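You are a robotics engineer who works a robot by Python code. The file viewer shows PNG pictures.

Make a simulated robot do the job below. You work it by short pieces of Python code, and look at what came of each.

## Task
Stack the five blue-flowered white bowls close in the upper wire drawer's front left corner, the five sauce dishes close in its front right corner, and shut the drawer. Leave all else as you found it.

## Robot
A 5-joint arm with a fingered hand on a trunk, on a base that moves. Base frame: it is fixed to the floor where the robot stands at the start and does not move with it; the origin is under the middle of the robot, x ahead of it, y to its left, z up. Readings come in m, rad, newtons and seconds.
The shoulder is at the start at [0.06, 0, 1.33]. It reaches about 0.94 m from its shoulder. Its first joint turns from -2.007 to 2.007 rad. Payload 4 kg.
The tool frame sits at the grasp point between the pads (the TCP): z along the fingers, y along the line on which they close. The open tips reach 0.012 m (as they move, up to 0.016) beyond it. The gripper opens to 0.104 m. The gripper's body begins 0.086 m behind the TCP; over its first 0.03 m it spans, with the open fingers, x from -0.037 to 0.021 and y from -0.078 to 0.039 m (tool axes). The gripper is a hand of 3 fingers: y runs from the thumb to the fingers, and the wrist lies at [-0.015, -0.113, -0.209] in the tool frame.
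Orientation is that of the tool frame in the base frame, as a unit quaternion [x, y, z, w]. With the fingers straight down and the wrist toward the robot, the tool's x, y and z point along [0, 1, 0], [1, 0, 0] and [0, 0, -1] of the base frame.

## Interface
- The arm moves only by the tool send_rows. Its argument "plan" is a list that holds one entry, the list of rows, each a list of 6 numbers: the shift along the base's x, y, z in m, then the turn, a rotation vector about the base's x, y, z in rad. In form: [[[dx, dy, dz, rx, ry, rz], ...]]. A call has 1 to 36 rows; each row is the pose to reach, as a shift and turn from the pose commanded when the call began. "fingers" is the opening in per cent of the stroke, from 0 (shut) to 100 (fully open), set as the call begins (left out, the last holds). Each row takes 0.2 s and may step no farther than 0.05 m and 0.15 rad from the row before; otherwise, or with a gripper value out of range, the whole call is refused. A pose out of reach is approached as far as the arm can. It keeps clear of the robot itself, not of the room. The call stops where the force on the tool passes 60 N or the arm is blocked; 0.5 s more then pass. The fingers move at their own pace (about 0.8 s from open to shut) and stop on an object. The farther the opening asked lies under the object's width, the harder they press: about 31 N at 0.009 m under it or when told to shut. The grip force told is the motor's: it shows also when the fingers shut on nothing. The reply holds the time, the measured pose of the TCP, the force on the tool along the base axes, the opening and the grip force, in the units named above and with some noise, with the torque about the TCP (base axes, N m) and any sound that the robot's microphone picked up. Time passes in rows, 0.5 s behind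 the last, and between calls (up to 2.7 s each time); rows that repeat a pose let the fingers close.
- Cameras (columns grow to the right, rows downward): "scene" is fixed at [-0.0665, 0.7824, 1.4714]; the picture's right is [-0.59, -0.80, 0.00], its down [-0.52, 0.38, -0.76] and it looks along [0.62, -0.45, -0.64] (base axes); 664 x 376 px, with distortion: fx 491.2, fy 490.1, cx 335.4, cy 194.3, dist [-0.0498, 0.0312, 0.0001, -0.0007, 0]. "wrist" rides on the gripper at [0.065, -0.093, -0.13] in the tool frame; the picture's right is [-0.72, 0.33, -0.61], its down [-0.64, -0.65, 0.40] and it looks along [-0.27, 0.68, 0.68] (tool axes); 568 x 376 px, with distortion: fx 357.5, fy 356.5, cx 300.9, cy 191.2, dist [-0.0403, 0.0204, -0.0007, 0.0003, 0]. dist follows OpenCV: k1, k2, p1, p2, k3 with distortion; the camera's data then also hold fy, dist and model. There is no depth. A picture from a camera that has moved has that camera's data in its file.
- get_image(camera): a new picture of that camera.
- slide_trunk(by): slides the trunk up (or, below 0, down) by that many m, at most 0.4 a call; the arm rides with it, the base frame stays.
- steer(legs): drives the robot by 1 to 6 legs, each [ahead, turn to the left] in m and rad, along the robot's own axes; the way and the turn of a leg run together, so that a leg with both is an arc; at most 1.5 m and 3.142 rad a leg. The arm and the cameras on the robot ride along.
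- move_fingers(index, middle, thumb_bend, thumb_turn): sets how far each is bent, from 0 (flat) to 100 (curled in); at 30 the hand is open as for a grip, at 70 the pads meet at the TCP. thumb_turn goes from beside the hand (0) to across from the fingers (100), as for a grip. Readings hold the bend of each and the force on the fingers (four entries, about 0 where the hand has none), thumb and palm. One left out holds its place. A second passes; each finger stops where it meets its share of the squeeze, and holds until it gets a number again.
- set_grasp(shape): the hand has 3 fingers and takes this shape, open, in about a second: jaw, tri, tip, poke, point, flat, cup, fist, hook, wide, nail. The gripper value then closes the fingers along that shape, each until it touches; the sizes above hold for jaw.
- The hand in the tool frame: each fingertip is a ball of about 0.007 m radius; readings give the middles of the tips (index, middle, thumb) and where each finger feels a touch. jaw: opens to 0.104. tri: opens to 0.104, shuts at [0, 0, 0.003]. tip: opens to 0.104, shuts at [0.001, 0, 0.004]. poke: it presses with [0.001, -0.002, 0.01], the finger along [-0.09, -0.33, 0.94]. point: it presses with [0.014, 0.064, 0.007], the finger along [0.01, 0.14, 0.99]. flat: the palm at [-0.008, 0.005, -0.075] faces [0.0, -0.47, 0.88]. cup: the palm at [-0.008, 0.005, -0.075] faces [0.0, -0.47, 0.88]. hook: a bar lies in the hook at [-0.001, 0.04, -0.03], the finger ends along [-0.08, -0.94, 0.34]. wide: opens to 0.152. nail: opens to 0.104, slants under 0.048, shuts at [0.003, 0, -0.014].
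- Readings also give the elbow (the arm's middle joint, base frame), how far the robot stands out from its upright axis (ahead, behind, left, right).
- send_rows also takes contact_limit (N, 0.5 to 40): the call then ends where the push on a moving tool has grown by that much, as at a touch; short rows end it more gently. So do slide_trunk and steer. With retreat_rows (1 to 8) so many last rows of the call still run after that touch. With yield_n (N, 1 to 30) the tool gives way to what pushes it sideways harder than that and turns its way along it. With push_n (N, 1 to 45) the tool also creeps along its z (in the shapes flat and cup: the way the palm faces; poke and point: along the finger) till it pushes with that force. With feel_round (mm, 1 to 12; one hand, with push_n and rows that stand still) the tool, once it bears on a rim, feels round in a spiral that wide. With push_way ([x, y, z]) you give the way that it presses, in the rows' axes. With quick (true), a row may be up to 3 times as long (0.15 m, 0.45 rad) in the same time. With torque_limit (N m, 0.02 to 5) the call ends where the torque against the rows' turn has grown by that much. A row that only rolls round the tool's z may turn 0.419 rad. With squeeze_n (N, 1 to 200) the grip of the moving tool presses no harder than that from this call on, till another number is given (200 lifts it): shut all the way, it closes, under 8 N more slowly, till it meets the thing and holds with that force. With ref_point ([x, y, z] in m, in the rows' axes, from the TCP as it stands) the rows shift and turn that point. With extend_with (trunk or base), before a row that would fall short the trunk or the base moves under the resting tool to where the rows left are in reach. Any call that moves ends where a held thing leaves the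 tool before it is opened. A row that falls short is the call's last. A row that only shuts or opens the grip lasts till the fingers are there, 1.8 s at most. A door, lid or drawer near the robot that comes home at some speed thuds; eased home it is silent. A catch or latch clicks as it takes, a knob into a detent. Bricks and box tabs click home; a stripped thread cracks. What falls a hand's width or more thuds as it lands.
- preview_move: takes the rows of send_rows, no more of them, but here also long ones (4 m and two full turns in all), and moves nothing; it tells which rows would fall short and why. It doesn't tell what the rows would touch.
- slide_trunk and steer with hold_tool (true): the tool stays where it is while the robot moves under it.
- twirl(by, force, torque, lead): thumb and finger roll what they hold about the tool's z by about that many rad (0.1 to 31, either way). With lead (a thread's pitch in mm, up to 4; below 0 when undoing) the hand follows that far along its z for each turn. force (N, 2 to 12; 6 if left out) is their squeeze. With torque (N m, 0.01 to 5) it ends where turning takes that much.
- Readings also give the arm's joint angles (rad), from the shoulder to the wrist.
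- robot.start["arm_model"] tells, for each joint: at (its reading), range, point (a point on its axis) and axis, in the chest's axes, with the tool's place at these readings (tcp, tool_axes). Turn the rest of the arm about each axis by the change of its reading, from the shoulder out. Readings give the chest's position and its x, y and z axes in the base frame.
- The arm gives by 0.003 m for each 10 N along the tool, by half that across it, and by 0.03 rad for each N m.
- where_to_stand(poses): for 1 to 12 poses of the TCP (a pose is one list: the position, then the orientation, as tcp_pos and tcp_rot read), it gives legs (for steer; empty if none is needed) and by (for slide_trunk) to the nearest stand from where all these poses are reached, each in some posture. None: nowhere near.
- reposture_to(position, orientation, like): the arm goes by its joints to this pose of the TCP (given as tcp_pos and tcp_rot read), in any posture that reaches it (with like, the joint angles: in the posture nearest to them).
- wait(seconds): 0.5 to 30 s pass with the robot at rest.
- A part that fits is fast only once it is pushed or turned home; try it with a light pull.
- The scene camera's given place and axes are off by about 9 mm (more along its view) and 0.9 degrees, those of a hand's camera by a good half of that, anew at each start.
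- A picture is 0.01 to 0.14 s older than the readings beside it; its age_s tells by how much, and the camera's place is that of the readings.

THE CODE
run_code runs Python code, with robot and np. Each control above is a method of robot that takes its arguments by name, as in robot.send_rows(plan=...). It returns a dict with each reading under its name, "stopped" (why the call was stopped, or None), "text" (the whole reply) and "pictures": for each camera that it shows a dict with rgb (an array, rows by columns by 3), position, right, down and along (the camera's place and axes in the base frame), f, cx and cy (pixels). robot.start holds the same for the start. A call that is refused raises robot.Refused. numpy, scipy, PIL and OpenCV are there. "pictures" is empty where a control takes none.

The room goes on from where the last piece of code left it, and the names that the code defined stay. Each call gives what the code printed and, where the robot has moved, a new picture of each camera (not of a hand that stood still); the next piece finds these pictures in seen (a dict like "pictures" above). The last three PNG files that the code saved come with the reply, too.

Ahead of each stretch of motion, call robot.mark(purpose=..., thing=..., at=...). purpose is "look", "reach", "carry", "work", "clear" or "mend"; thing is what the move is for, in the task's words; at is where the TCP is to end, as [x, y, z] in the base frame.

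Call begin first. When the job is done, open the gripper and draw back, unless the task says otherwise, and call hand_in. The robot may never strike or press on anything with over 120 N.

Request:
begin()

```text
The code runs in /workdir/runs/start0.
clock: 0.0
tcp_pos: [0.1222, 0.285, 0.8903]
tcp_rot: [0.872, -0.102, 0.042, -0.477]
force: [0.3, 0.1, -0.2]
torque: [-0.02, -0.03, -0.01]
width: 0.1037
grip_force: 0.1
shape: jaw
bend: [30.0, 30.0, 30.0, 97.0]
finger forces: [0.0, 0.0, 0.1, 0.0, 0.0, 0.0]
fingertips: [[0.0058, 0.0576, 0.0036], [-0.0109, 0.0588, 0.0041], [0.0002, -0.0588, 0.002]]
joint angles: [1.724, 2.498, 0.0, 2.499, 0.0, -1.499, 0.068]
elbow: [0.0334, -0.1742, 1.0365]
trunk travel left (down, up): [-0.843, 0.147]
robot x, y, heading: [-0.004, 0.0027, -0.0]
stands out: [0.286, 0.286, 0.328, 0.326]
chest position: [-0.001, 0.0003, 1.3291]
chest axes: [[1.0, 0.0, 0.0], [0.0, 1.0, -0.0001], [0.0, 0.0001, 1.0]]
at 0 s; pictures: scene, wrist
```

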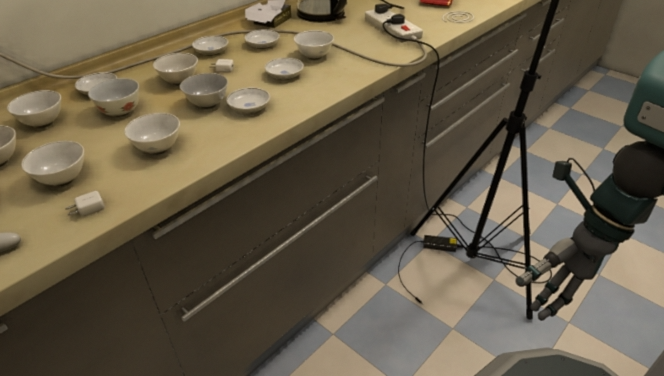

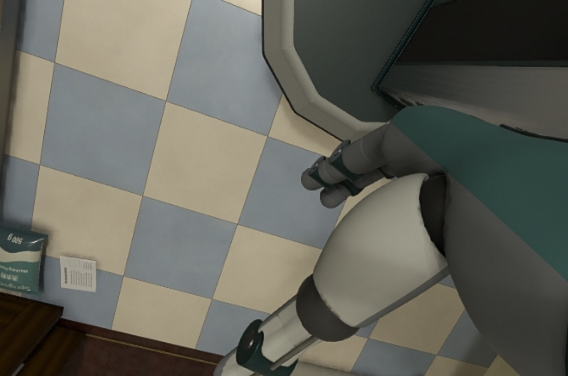

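```python
import pprint
from PIL import Image
s=robot.start
for k,v in s.items():
    if k not in('pictures',): print(k, ':', v)
for k,p in s['pictures'].items():
    print(k,{a:b for a,b in p.items() if a!='rgb'})
im=Image.fromarray(s['pictures']['scene']['rgb'])
im.resize((1992,1128),Image.LANCZOS).save('scene0.png')
im.crop((0,0,360,260)).resize((1800,1300),Image.LANCZOS).save('scene0c.png')
print([m for m in dir(robot) if not m.startswith('_')])
```

```text
stopped : None
text : clock: 0.0
tcp_pos: [0.1222, 0.285, 0.8903]
tcp_rot: [0.872, -0.102, 0.042, -0.477]
force: [0.3, 0.1, -0.2]
torque: [-0.02, -0.03, -0.01]
width: 0.1037
grip_force: 0.1
shape: jaw
bend: [30.0, 30.0, 30.0, 97.0]
finger forces: [0.0, 0.0, 0.1, 0.0, 0.0, 0.0]
fingertips: [[0.0058, 0.0576, 0.0036], [-0.0109, 0.0588, 0.0041], [0.0002, -0.0588, 0.002]]
joint angles: [1.724, 2.498, 0.0, 2.499, 0.0, -1.499, 0.068]
elbow: [0.0334, -0.1742, 1.0365]
trunk travel left (down, up): [-0.843, 0.147]
robot x, y, heading: [-0.004, 0.0027, -0.0]
stands out: [0.286, 0.286, 0.328, 0.326]
chest position: [-0.001, 0.0003, 1.3291]
chest axes: [[1.0, 0.0, 0.0], [0.0, 1.0, -0.0001], [0.0, 0.0001, 1.0]]
clock : 0.0
tcp_pos : [0.1222, 0.285, 0.8903]
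tcp_rot : [0.872, -0.102, 0.042, -0.477]
force : [0.3, 0.1, -0.2]
torque : [-0.02, -0.03, -0.01]
width : 0.1037
grip_force : 0.1
shape : jaw
bend : [30.0, 30.0, 30.0, 97.0]
finger forces : [0.0, 0.0, 0.1, 0.0, 0.0, 0.0]
fingertips : [[0.0058, 0.0576, 0.0036], [-0.0109, 0.0588, 0.0041], [0.0002, -0.0588, 0.002]]
joint angles : [1.724, 2.498, 0.0, 2.499, 0.0, -1.499, 0.068]
elbow : [0.0334, -0.1742, 1.0365]
trunk travel left (down, up) : [-0.843, 0.147]
robot x, y, heading : [-0.004, 0.0027, -0.0]
stands out : [0.286, 0.286, 0.328, 0.326]
chest position : [-0.001, 0.0003, 1.3291]
chest axes : [[1.0, 0.0, 0.0], [0.0, 1.0, -0.0001], [0.0, 0.0001, 1.0]]
arm_model : {'at': [1.72456, 2.49704, 0.0, 2.49896, 0.0, -1.50011, 0.06789], 'range': [[-1.95477, 1.95477], [-0.31416, 2.70526], [0.0, 0.0], [0.03491, 2.56563], [0.0, 0.0], [-2.00713, 2.00713], [-3.00197, 3.00197]], 'point': [[0.06, -0.0001, -0.0999], [0.06, -0.0001, 0.0001], [0.0507, -0.0605, -0.0813], [0.0334, -0.1721, -0.2937], [0.0517, -0.0541, -0.2978], [0.0871, 0.1747, -0.2303], [0.0908, 0.1987, -0.2959]], 'axis': [[0.0, 0.0001, -1.0], [0.9882, -0.1532, 0.0], [0.0, 0.0, 0.0], [0.9882, -0.1532, 0.0], [0.0, 0.0, 0.0], [0.9882, -0.1532, 0.0], [0.0531, 0.343, -0.9378]], 'slides': [False, False, False, False, False, False, False], 'tcp': [0.1218, 0.2845, -0.4392], 'tool_axes': [[0.9762, -0.2158, -0.0236], [-0.1361, -0.5237, -0.841], [0.1691, 0.8241, -0.5406]]}
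scene {'position': array([-0.0665,  0.7824,  1.4714]), 'right': array([-0.5939, -0.8045,  0.    ]), 'down': array([-0.5186,  0.3828, -0.7645]), 'along': array([ 0.6151, -0.4541, -0.6446]), 'f': 491.2, 'cx': 335.4, 'cy': 194.3, 'fy': 490.1, 'dist': array([-0.0498,  0.0312,  0.0001, -0.0007,  0.    ]), 'model': 'radial', 'age_s': 0.107}
wrist {'position': array([0.1752, 0.2116, 1.0384]), 'right': array([-0.8497, -0.522 ,  0.0736]), 'down': array([-0.4692,  0.8126,  0.3458]), 'along': array([-0.2404,  0.2594, -0.9354]), 'f': 357.5, 'cx': 300.9, 'cy': 191.2, 'fy': 356.5, 'dist': array([-0.0403,  0.0204, -0.0007,  0.0003,  0.    ]), 'model': 'radial', 'age_s': 0.054}
['Refused', 'start']
at 0 s; pictures: scene0.png, scene0c.png
```

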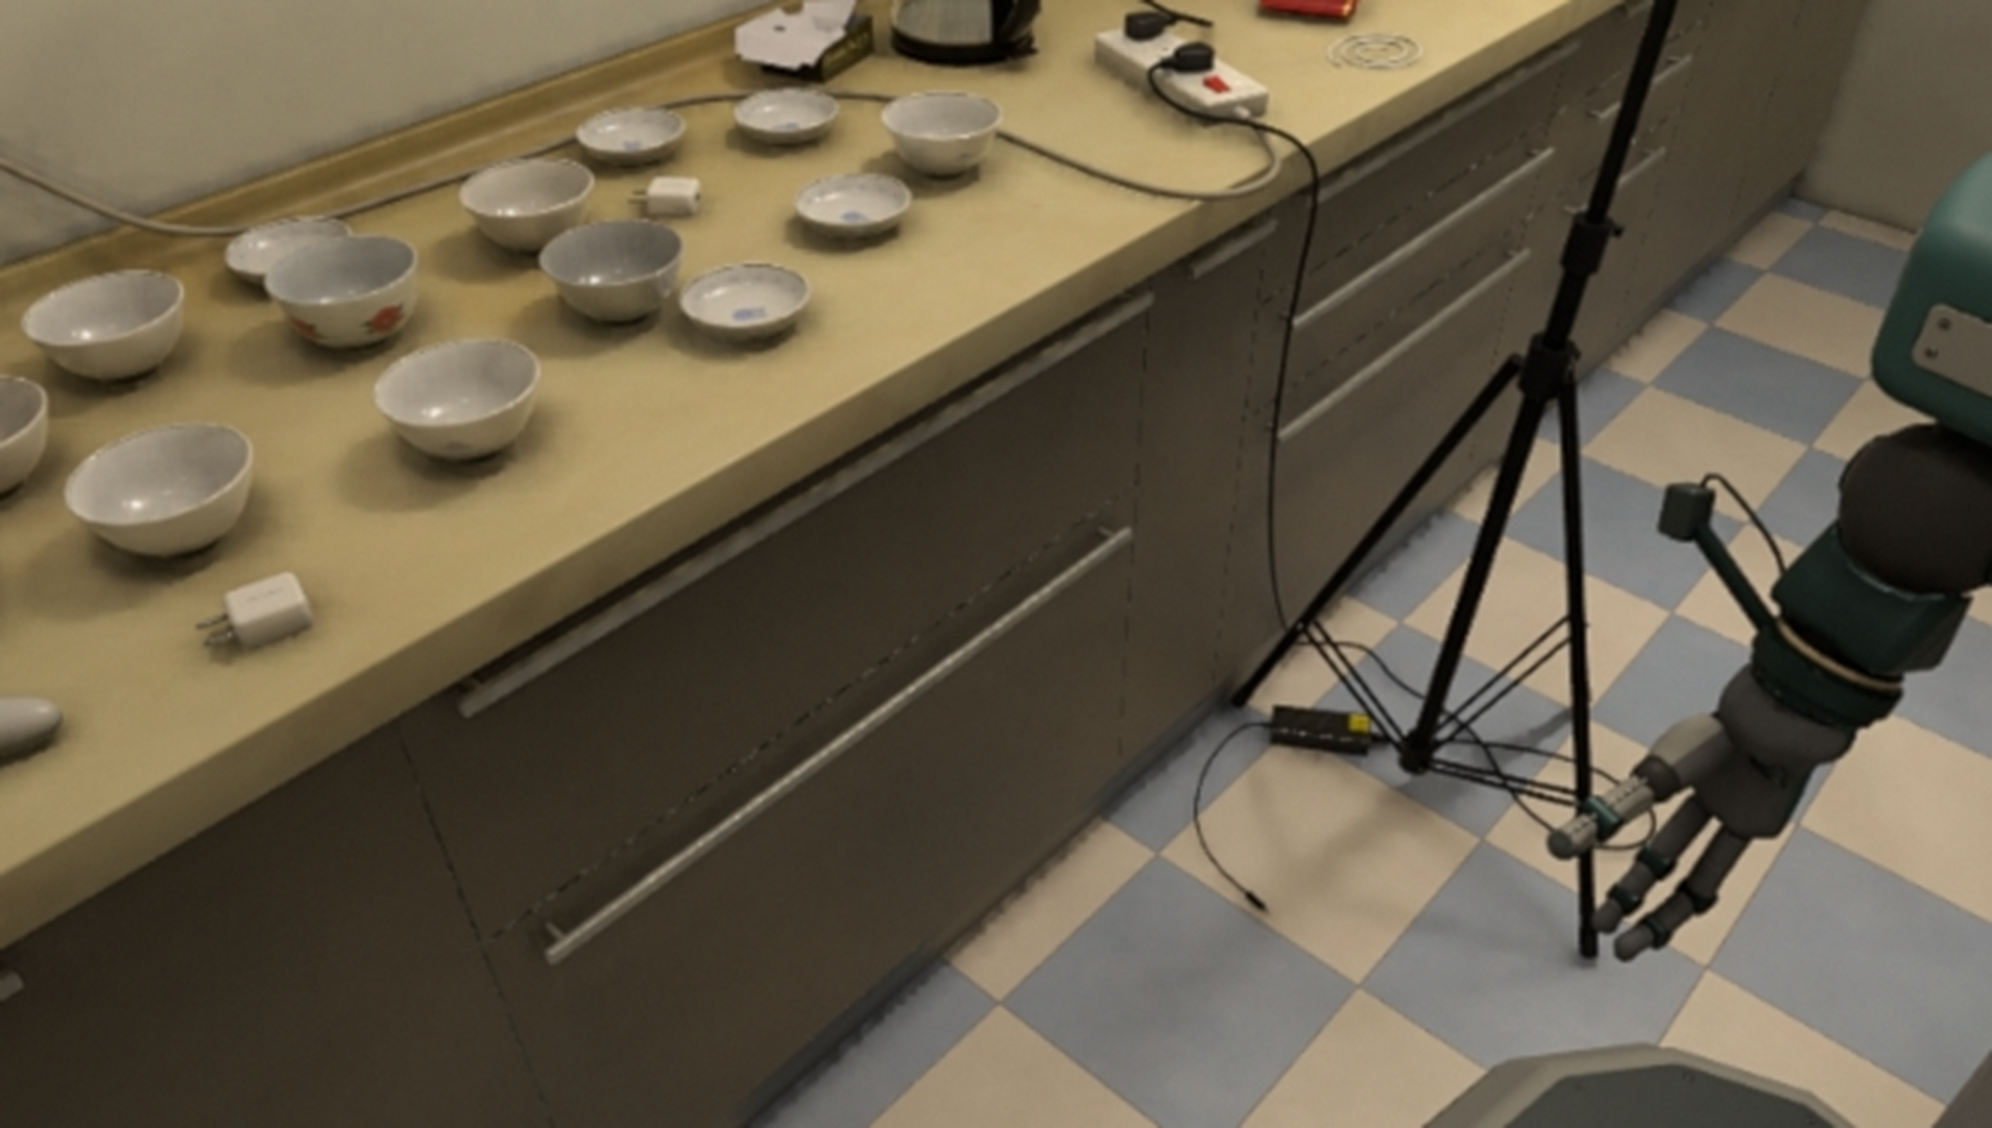

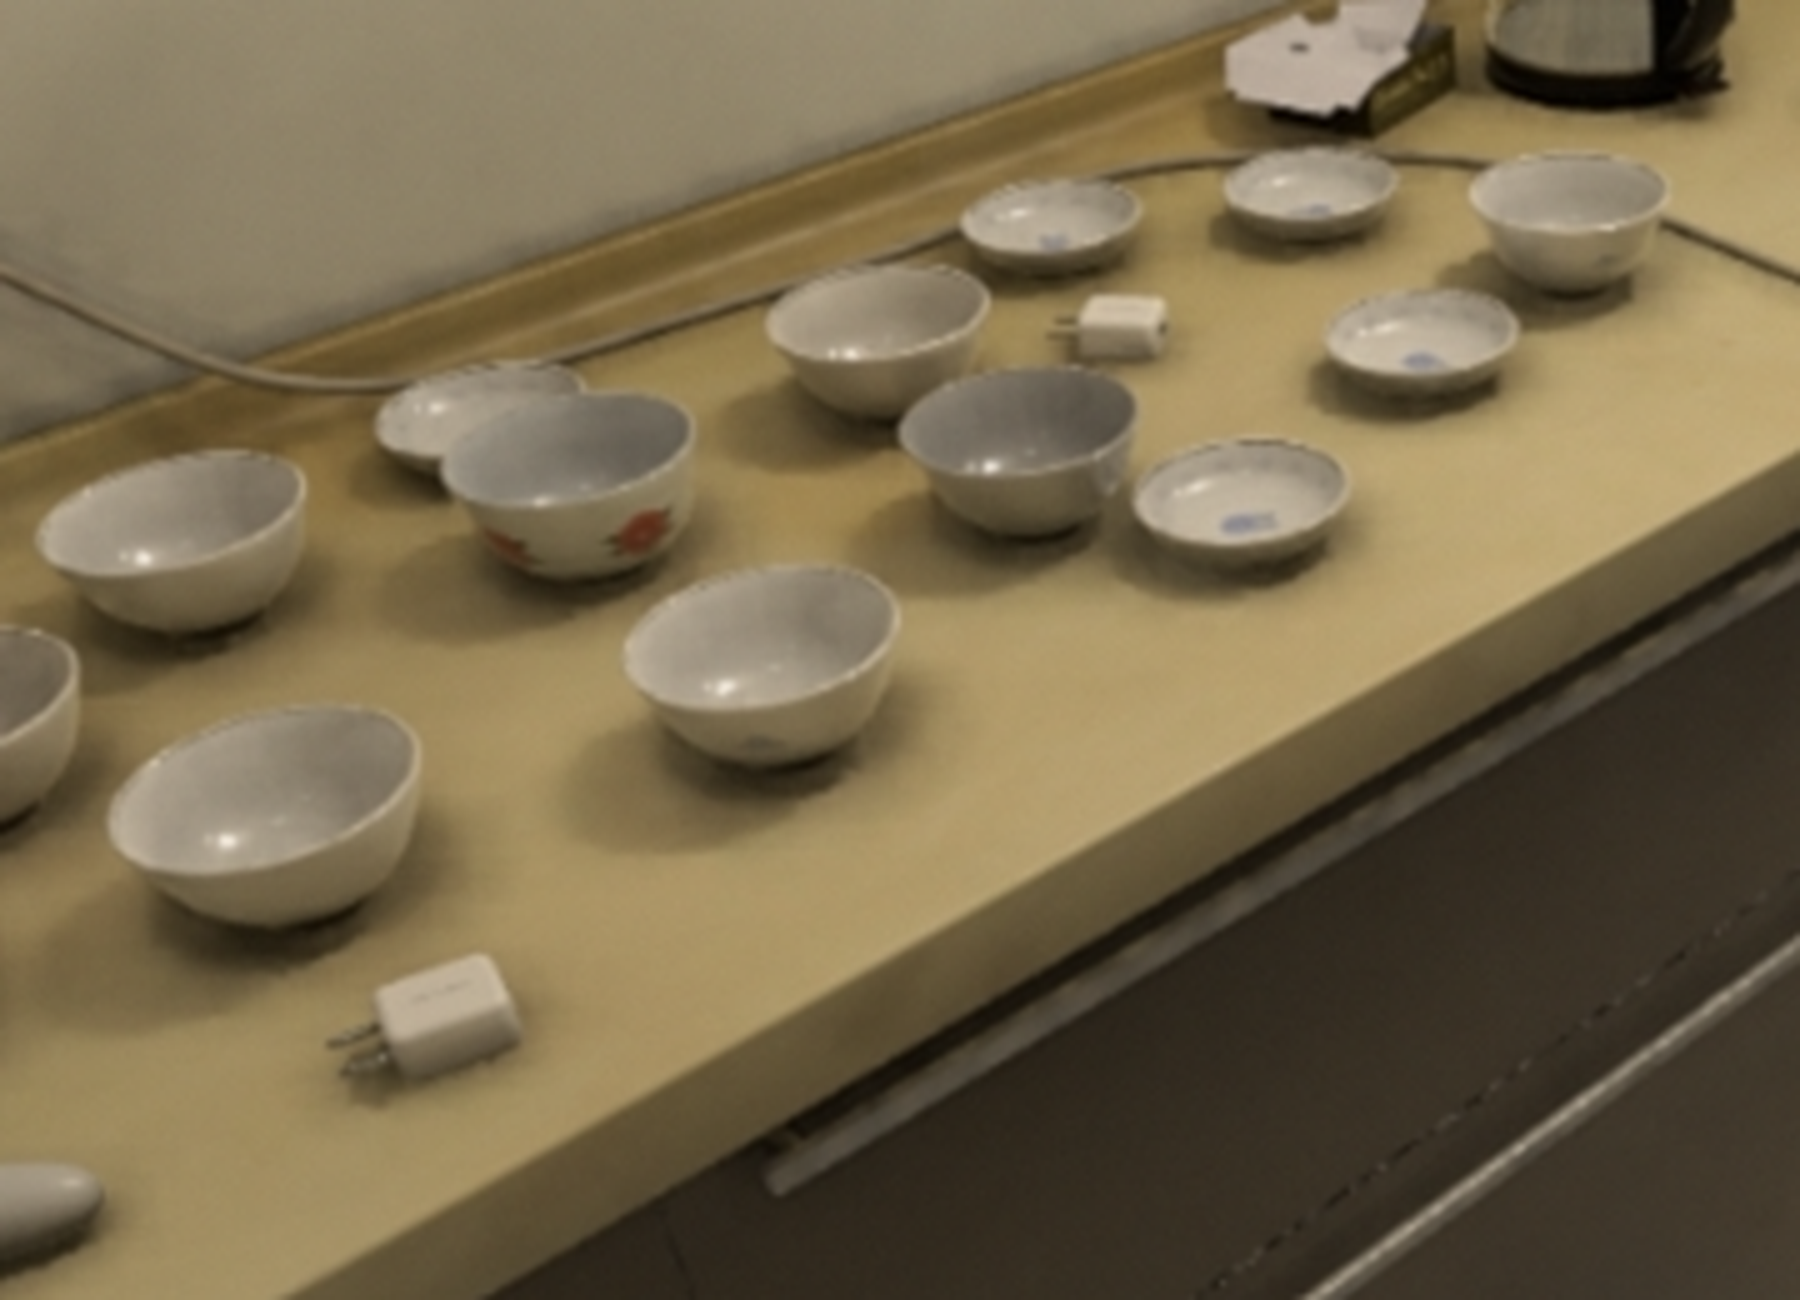

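```python
import cv2
from scipy.spatial.transform import Rotation as Rot
from scipy.optimize import least_squares
np.set_printoptions(precision=4,suppress=True,linewidth=160)
def grab(cam,n=1):
    ims=[]
    for i in range(n):
        r=robot.get_image(camera=cam); p=r['pictures'][cam]; ims.append(p['rgb'].astype(np.float32))
    p=dict(p); p['rgb']=np.clip(np.mean(ims,0),0,255).astype(np.uint8); p['f32']=np.mean(ims,0)
    return p
def KM(p): return np.array([[p['f'],0,p['cx']],[0,p['fy'],p['cy']],[0,0,1.]])
def RM(p):
    M=np.array([p['right'],p['down'],p['along']],float).T
    u,_,vt=np.linalg.svd(M); return u@vt
def ray(p,u,v):
    x=cv2.undistortPoints(np.array([[[u,v]]],float),KM(p),np.array(p['dist'],float))[0,0]
    d=RM(p)@np.array([x[0],x[1],1.]); return d/np.linalg.norm(d)
def onplane(p,u,v,ax,val):
    d=ray(p,u,v); o=np.array(p['position']); return o+d*(val-o[ax])/d[ax]
def proj(p,P):
    P=np.atleast_2d(np.array(P,float)); c=(P-np.array(p['position']))@RM(p)
    x=c[:,0]/c[:,2]; y=c[:,1]/c[:,2]; k1,k2,p1,p2,k3=p['dist']; r2=x*x+y*y
    k=1+k1*r2+k2*r2*r2+k3*r2**3
    xd=x*k+2*p1*x*y+p2*(r2+2*x*x); yd=y*k+p1*(r2+2*y*y)+2*p2*x*y
    return np.c_[p['f']*xd+p['cx'],p['fy']*yd+p['cy']]
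def show(p,name,box=None,s=3,gain=1.0,grid=0,pts=None,lines=None):
    a=p['f32'] if 'f32' in p else p['rgb'].astype(np.float32)
    h,w=a.shape[:2]
    if box is None: box=(0,0,w,h)
    x0,y0,x1,y1=box
    a=cv2.resize(a[y0:y1,x0:x1],None,fx=s,fy=s,interpolation=cv2.INTER_CUBIC)
    a=np.ascontiguousarray(np.clip(a*gain,0,255).astype(np.uint8))
    T=lambda u,v:(int(round((u-x0+.5)*s-.5)),int(round((v-y0+.5)*s-.5)))
    if grid:
        for u in range((x0//grid+1)*grid,x1,grid):
            cv2.line(a,(T(u,0)[0],0),(T(u,0)[0],10),(0,255,255),1); cv2.putText(a,str(u),(T(u,0)[0]-12,24),0,.4,(0,255,255),1)
        for v in range((y0//grid+1)*grid,y1,grid):
            cv2.line(a,(0,T(0,v)[1]),(10,T(0,v)[1]),(0,255,255),1); cv2.putText(a,str(v),(12,T(0,v)[1]+4),0,.4,(0,255,255),1)
    if pts is not None:
        for u,v in pts:
            if abs(u)<5000 and abs(v)<5000: cv2.circle(a,T(u,v),1,(255,0,0),-1)
    if lines is not None:
        for L in lines:
            for i in range(len(L)-1):
                if np.abs(L[i:i+2]).max()<5000: cv2.line(a,T(*L[i]),T(*L[i+1]),(0,255,0),1)
    Image.fromarray(a).save(name)
S0=grab('scene',16)
show(S0,'a.png',(0,60,200,240),s=8,gain=1.3,grid=10)
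show(S0,'b.png',(140,10,350,130),s=8,gain=1.3,grid=10)
show(S0,'c.png',None,s=3,gain=1.8,grid=20)
```

```text
at 0 s; pictures: a.png, b.png, c.png
```

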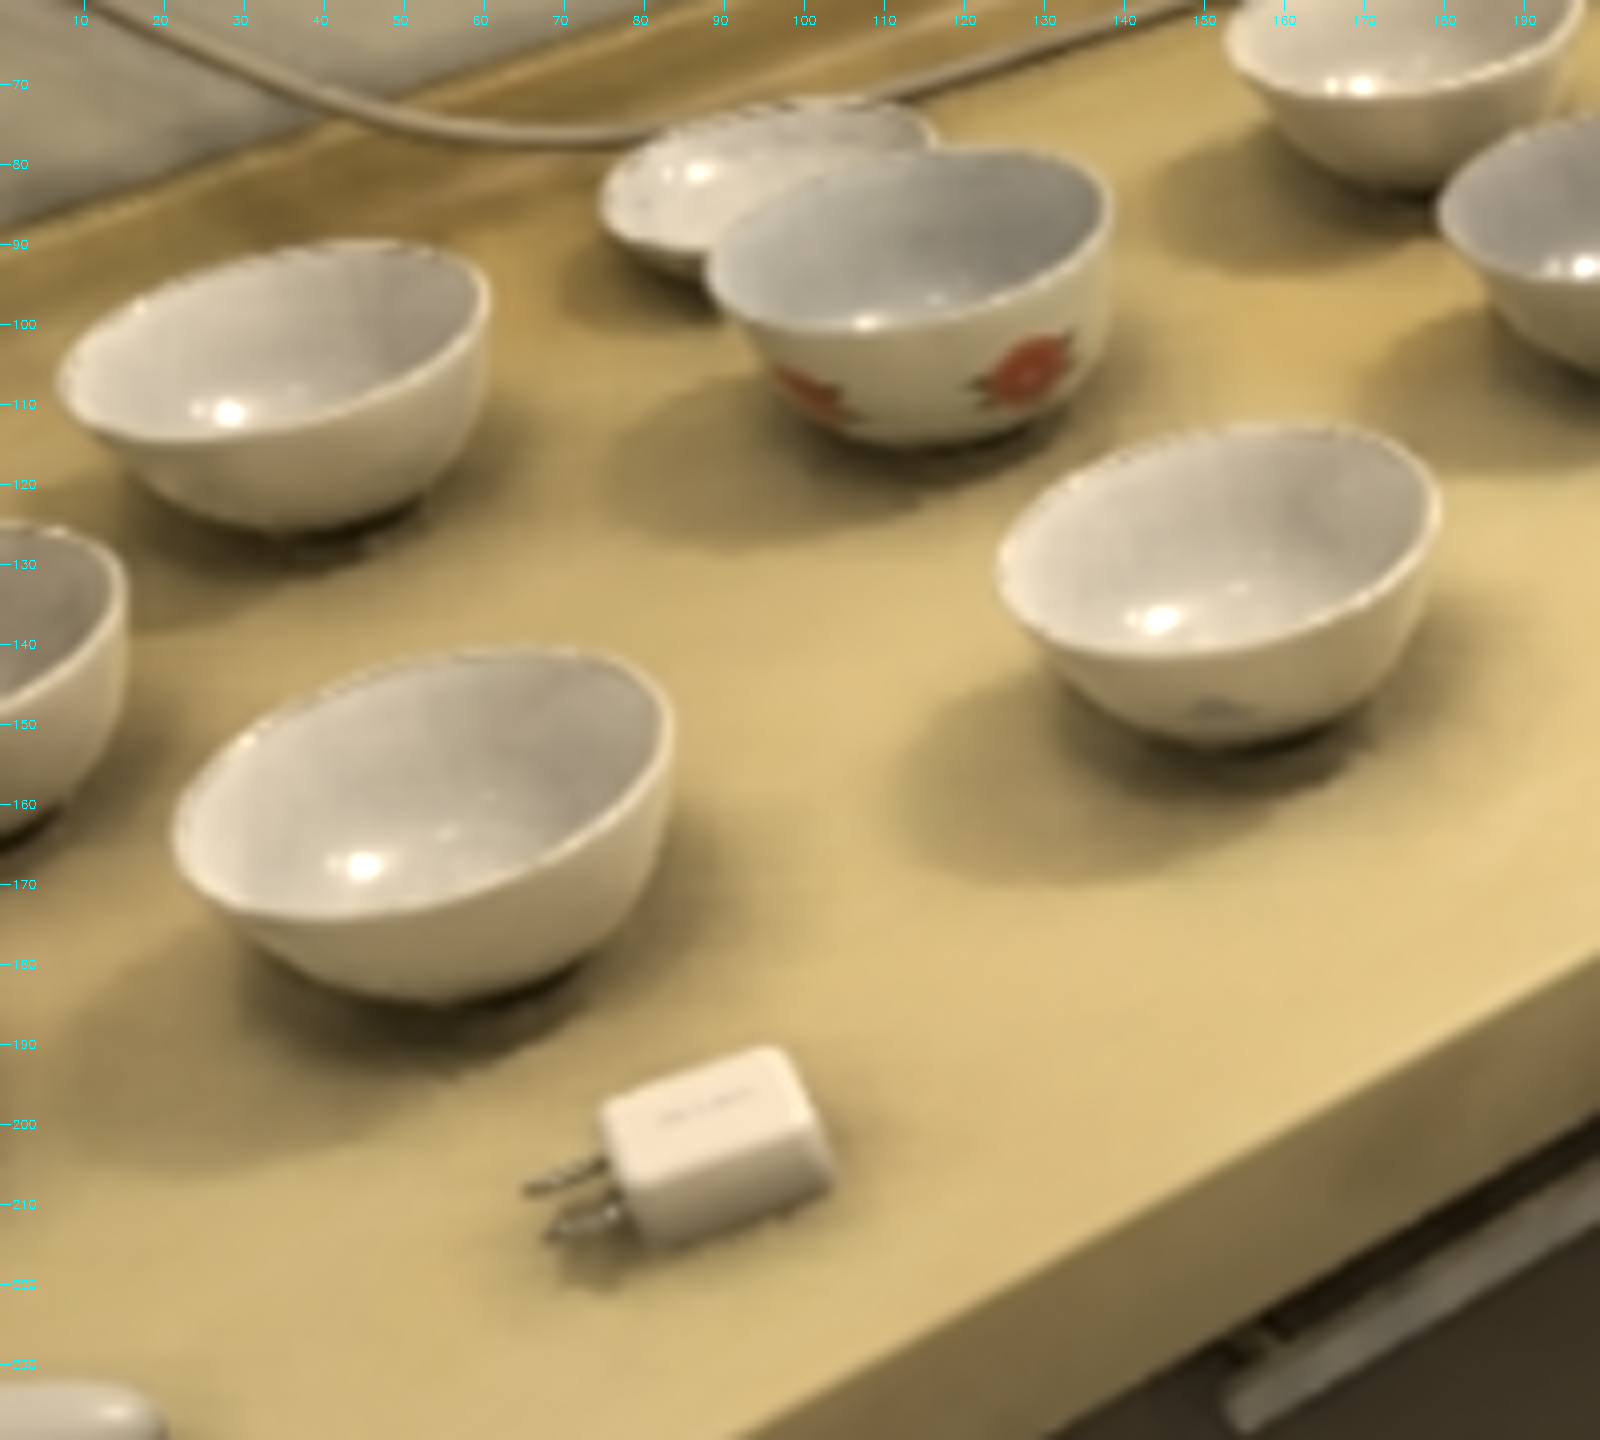

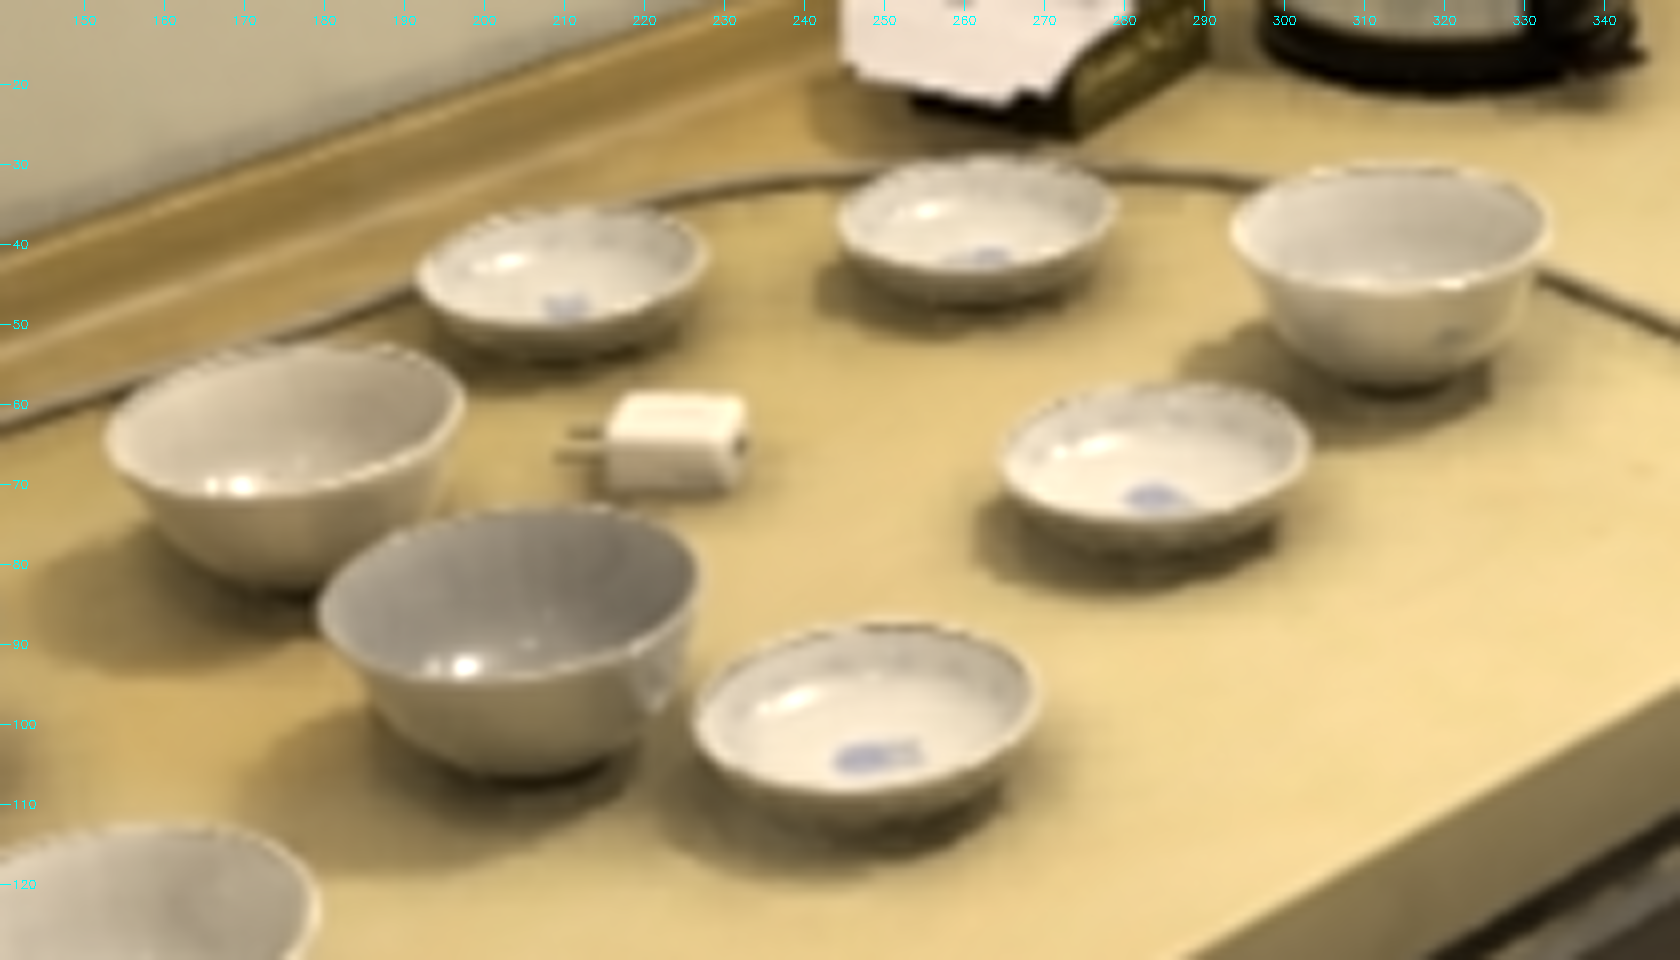

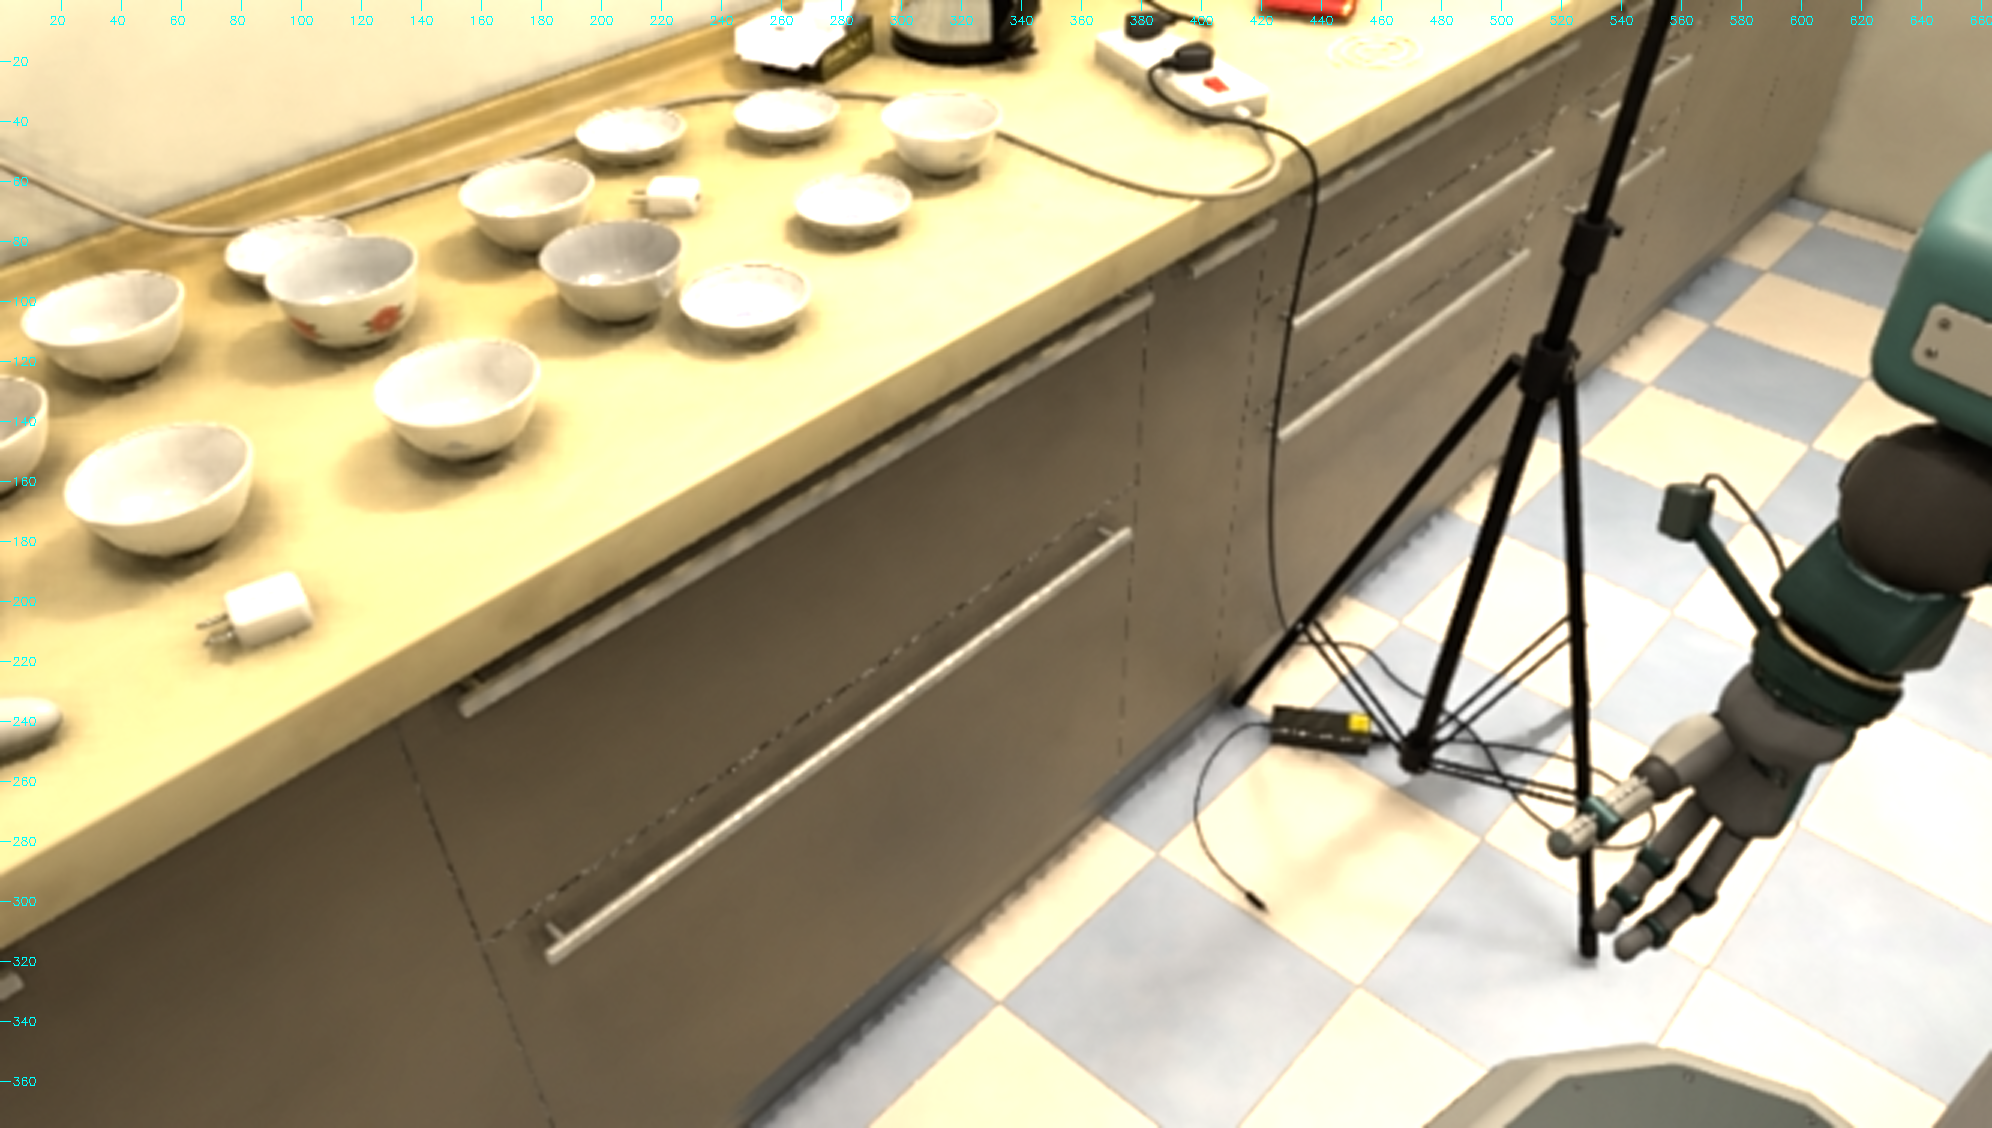

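```python
for uv in [(412,235),(530,319),(333,334),(385,285),(453,329),(315,319),(367,272),(250,376),(598,66),(550,348),(500,353),(600,365)]:
    print(uv,onplane(S0,*uv,2,0))
for X in (0.66,0.70,0.74,0.78):
    print('X',X)
    for nm,uv in dict(h1L=(155,237),h1R=(384,99),h2L=(183,320),h2R=(377,177),seamL=(162,314),seamR=(379,162),seamLt=(133,243),cbot=(133,238),ctop=(125,222),ctop2=(520,0),ctop0=(0,287),fb=(373,252)).items():
        print('  ',nm,onplane(S0,*uv,0,X))
```

```text
(412, 235) [ 0.929 -0.356  0.   ]
(530, 319) [ 0.3603 -0.4034  0.    ]
(333, 334) [0.7338 0.2018 0.    ]
(385, 285) [ 0.7919 -0.0867  0.    ]
(453, 329) [ 0.4981 -0.1494 -0.    ]
(315, 319) [ 0.8227  0.2166 -0.    ]
(367, 272) [ 0.8833 -0.0727  0.    ]
(250, 376) [0.7646 0.513  0.    ]
(598, 66) [ 1.3684 -2.5265  0.    ]
(550, 348) [ 0.2444 -0.3595  0.    ]
(500, 353) [ 0.3354 -0.2066  0.    ]
(600, 365) [ 0.1041 -0.4384 -0.    ]
X 0.66
   h1L [0.66   0.6688 0.8162]
   h1R [0.66   0.1098 0.9236]
   h2L [0.66   0.6691 0.5538]
   h2R [0.66   0.1148 0.7019]
   seamL [0.66   0.7057 0.6055]
   seamR [0.66   0.1116 0.7478]
   seamLt [0.66   0.7089 0.8243]
   cbot [0.66   0.7059 0.8356]
   ctop [0.66   0.709  0.8776]
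   ctop2 [ 0.66   -0.33    1.0608]
   ctop0 [0.66   0.9216 0.8513]
   fb [0.66   0.1099 0.4216]
X 0.7
   h1L [0.7    0.6626 0.7801]
   h1R [0.7    0.0727 0.8935]
   h2L [0.7    0.6628 0.5032]
   h2R [0.7    0.0781 0.6595]
   seamL [0.7    0.7015 0.5578]
   seamR [0.7    0.0747 0.7079]
   seamLt [0.7    0.7049 0.7887]
   cbot [0.7    0.7017 0.8006]
   ctop [0.7    0.7049 0.8449]
   ctop2 [ 0.7    -0.3913  1.0382]
   ctop0 [0.7    0.9293 0.8172]
   fb [0.7    0.0729 0.3638]
X 0.74
   h1L [0.74   0.6563 0.744 ]
   h1R [0.74   0.0357 0.8633]
   h2L [0.74   0.6566 0.4527]
   h2R [0.74   0.0413 0.6172]
   seamL [0.74   0.6973 0.5101]
   seamR [0.74   0.0377 0.6681]
   seamLt [0.74   0.7009 0.7531]
   cbot [0.74   0.6975 0.7656]
   ctop [0.74   0.7009 0.8122]
   ctop2 [ 0.74   -0.4525  1.0156]
   ctop0 [0.74   0.937  0.7831]
   fb [0.74   0.0359 0.306 ]
X 0.78
   h1L [0.78   0.6501 0.708 ]
   h1R [ 0.78   -0.0014  0.8332]
   h2L [0.78   0.6504 0.4022]
   h2R [0.78   0.0046 0.5748]
   seamL [0.78   0.693  0.4624]
   seamR [0.78   0.0008 0.6282]
   seamLt [0.78   0.6968 0.7175]
   cbot [0.78   0.6932 0.7305]
   ctop [0.78   0.6968 0.7795]
   ctop2 [ 0.78   -0.5138  0.993 ]
   ctop0 [0.78   0.9446 0.7489]
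   fb [ 0.78   -0.0011  0.2482]
at 0 s; pictures: none, as the robot has not moved
```

```python
for nm,(a,b) in dict(h1=((155,237),(384,99)),h2=((183,320),(377,177)),ctop=((0,287),(520,0)),seam=((162,314),(379,162)),wall=((0,88),(250,3))).items():
    A=onplane(S0,*a,2,0.8);B=onplane(S0,*b,2,0.8);d=A-B
    print(nm,np.degrees(np.arctan2(-d[0],d[1])))
TH=np.radians(12.0)
def Rz(a): return Rot.from_euler('z',a).as_matrix()
def toR(P): return np.array(P)@Rz(TH)
def toB(P): return np.array(P)@Rz(TH).T
def onR(p,u,v,ax,val):
    d=toR(ray(p,u,v)); o=toR(p['position']); return o+d*(val-o[ax])/d[ax]
for X in (0.72,0.76,0.80):
    print('U',X)
    for nm,uv in dict(h1L=(155,237),h1R=(384,99),h2L=(183,320),h2R=(377,177),seamL=(162,314),seamR=(379,162),seamLt=(133,243),cbot=(133,238),ctop=(125,222),ctop2=(520,0),ctop0=(0,287),fb=(373,254)).items():
        print('  ',nm,onR(S0,*uv,0,X))
```

```text
h1 11.653161083088925
h2 11.575598043726593
ctop 11.51508989862033
seam 11.133376381118074
wall 11.641947384970482
U 0.72
   h1L [0.72   0.5416 0.8778]
   h1R [ 0.72   -0.103   0.8741]
   h2L [0.72   0.5419 0.6402]
   h2R [ 0.72   -0.096   0.6339]
   seamL [0.72   0.5766 0.6956]
   seamR [ 0.72   -0.1005  0.6829]
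   seamLt [0.72   0.5796 0.8922]
   cbot [0.72   0.5768 0.9018]
   ctop [0.72   0.5796 0.9399]
   ctop2 [ 0.72   -0.8298  0.9383]
   ctop0 [0.72   0.7666 0.9496]
   fb [ 0.72   -0.1035  0.3169]
U 0.76
   h1L [0.76   0.5264 0.8397]
   h1R [ 0.76   -0.1597  0.8357]
   h2L [0.76   0.5267 0.5867]
   h2R [ 0.76   -0.1522  0.58  ]
   seamL [0.76   0.5636 0.6457]
   seamR [ 0.76   -0.157   0.6322]
   seamLt [0.76   0.5668 0.855 ]
   cbot [0.76   0.5638 0.8652]
   ctop [0.76   0.5668 0.9057]
   ctop2 [ 0.76   -0.9332  0.904 ]
   ctop0 [0.76   0.7658 0.9161]
   fb [ 0.76   -0.1603  0.2426]
U 0.8
   h1L [0.8    0.5111 0.8015]
   h1R [ 0.8    -0.2164  0.7973]
   h2L [0.8    0.5114 0.5333]
   h2R [ 0.8    -0.2085  0.5262]
   seamL [0.8    0.5506 0.5959]
   seamR [ 0.8    -0.2135  0.5815]
   seamLt [0.8    0.554  0.8178]
   cbot [0.8    0.5508 0.8286]
   ctop [0.8    0.554  0.8716]
   ctop2 [ 0.8    -1.0366  0.8697]
   ctop0 [0.8    0.765  0.8825]
   fb [ 0.8    -0.217   0.1684]
at 0 s; pictures: none, as the robot has not moved
```

```python
TH=np.radians(11.6)
rims0=dict(
 B1=[(7.5,107),(20,96),(45,89.7),(60.3,97),(52,106),(36,112.7),(18,114.3)],
 B2=[(21.7,164),(32,151),(64,140.7),(83.5,151),(72,165),(52,172.5),(36,174)],
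 B3=[(124.3,131),(136,118),(162,112.6),(179,123),(169,134.5),(156,140),(140,141.3)],
 RED=[(88.3,93),(100,83),(124,78.2),(138,85),(128,95.5),(108,100.3),(96,99.5)],
 B4=[(153,64),(163,55.5),(183,52.5),(197.2,59.5),(190,67),(176,71),(162,70.5)],
 B5=[(179.6,86),(190,76),(211,73),(226.6,81),(219,90),(203,94.5),(188,93)],
 B6=[(293.8,38),(302,31.8),(315,30),(333,38),(327,43.7),(315,45.5),(301,44)],
 B7=[(0,124.8),(10,126.5),(15.3,134),(11,141),(0,148)],
 D1=[(75,85),(84,76),(103,71.7),(116,76),(82,90.5)],
 D2=[(191.8,44),(200,37),(213,35),(227.5,41),(221,47.5),(208,50.3),(197,49)],
 D3=[(244.5,37),(252,30.7),(265,29),(279,35.5),(273,41),(260,43.5),(249,42)],
 D4=[(264.8,67),(273,59.3),(287,57.5),(303,65),(297,71.7),(283,74.8),(270,72.8)],
 D5=[(226.5,99),(236,90.3),(253,87.5),(269.3,95.5),(262,104),(246,108.7),(233,106.5)])
def fitc(P):
    A=np.c_[2*P[:,0],2*P[:,1],np.ones(len(P))]; b=(P[:,:2]**2).sum(1); x=np.linalg.lstsq(A,b,rcond=None)[0]
    return x[:2],np.sqrt(x[2]+x[0]**2+x[1]**2)
for k,pp in rims0.items():
    z=0.88+(0.025 if k[0]=='D' else 0.055)
    P=np.array([onR(S0,u,v,2,z) for u,v in pp]); c,r=fitc(P); print(k,c,round(2*r,4))
for nm,uv in dict(wall=(120,63),plug=(90,205),plug2=(224,67),thing=(10,243),kettle=(320,15)).items(): print(nm,onR(S0,*uv,2,0.89))
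for nm,uv in dict(foot=(530,319),foot2=(412,235),cab=(421,303),cab2=(399,268),brick=(440,245)).items(): print(nm,onR(S0,*uv,2,0.0))
W0=grab('wrist',8); show(W0,'a.png',None,s=3,gain=1.6,grid=20)
AM=robot.start['arm_model']; JI=[0,1,3,5,6]
def fk_chest(q):
    R=np.eye(3); t=np.zeros(3); pts=[]
    for i,qi in zip(JI,q):
        a=np.array(AM['axis'][i]); a=a/np.linalg.norm(a); p=np.array(AM['point'][i])
        pts.append(R@p+t)
        Ri=Rot.from_rotvec(a*(qi-AM['at'][i])).as_matrix()
        t=R@(p-Ri@p)+t; R=R@Ri
    T=np.array(AM['tool_axes']).T; u,_,vt=np.linalg.svd(T)
    return R@np.array(AM['tcp'])+t, R@(u@vt), np.array(pts)
for q in ([0,0,0,0,0],[0,1.2,1.2,0,0]):
    print(fk_chest(q))
show(S0,'b.png',(130,200,230,330),s=10,gain=2.2,grid=10)
show(S0,'c.png',(490,140,664,340),s=6,gain=1.6,grid=10)
```

```text
B1 [1.23   0.5163] 0.1081
B2 [0.9881 0.5809] 0.1077
B3 [0.941  0.3971] 0.1088
RED [1.1499 0.3677] 0.1077
B4 [1.1665 0.1894] 0.1095
B5 [1.0161 0.2133] 0.1081
B6 [ 1.0101 -0.1517] 0.1086
B7 [1.1493 0.6468] 0.1095
D1 [1.2819 0.353 ] 0.1009
D2 [1.2605 0.0182] 0.1055
D3 [ 1.1835 -0.111 ] 0.1049
D4 [ 0.9902 -0.0173] 0.1014
D5 [0.9298 0.1555] 0.0994
wall [1.3642 0.2456 0.89  ]
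plug [0.8629 0.5859 0.89  ]
plug2 [1.1287 0.0726 0.89  ]
thing [0.8718 0.723  0.89  ]
kettle [ 1.2022 -0.3793  0.89  ]
foot [ 0.2718 -0.4676  0.    ]
foot2 [ 0.8385 -0.5356  0.    ]
cab [ 0.607  -0.2654  0.    ]
cab2 [ 0.7695 -0.3493 -0.    ]
brick [ 0.7175 -0.565   0.    ]
(array([0.0954, 0.0149, 0.9296]), array([[-0.    , -0.7986,  0.6019],
       [ 1.    , -0.0001, -0.0001],
       [ 0.0001,  0.6019,  0.7986]]), array([[ 0.06  , -0.0001, -0.0999],
       [ 0.06  , -0.0001,  0.0001],
       [ 0.0974, -0.0001,  0.3395],
       [ 0.06  , -0.0002,  0.6942],
       [ 0.06  , -0.0002,  0.7641]]))
(array([ 0.7899,  0.015 , -0.3455]), array([[ 0.0001,  0.9954,  0.0956],
       [ 1.    , -0.0001,  0.0001],
       [ 0.0002,  0.0956, -0.9954]]), array([[ 0.06  , -0.0001, -0.0999],
       [ 0.06  , -0.0001,  0.0001],
       [ 0.3899, -0.0001,  0.0883],
       [ 0.657 , -0.0001, -0.148 ],
       [ 0.7042, -0.0001, -0.1996]]))
at 0 s; pictures: a.png, b.png, c.png
```

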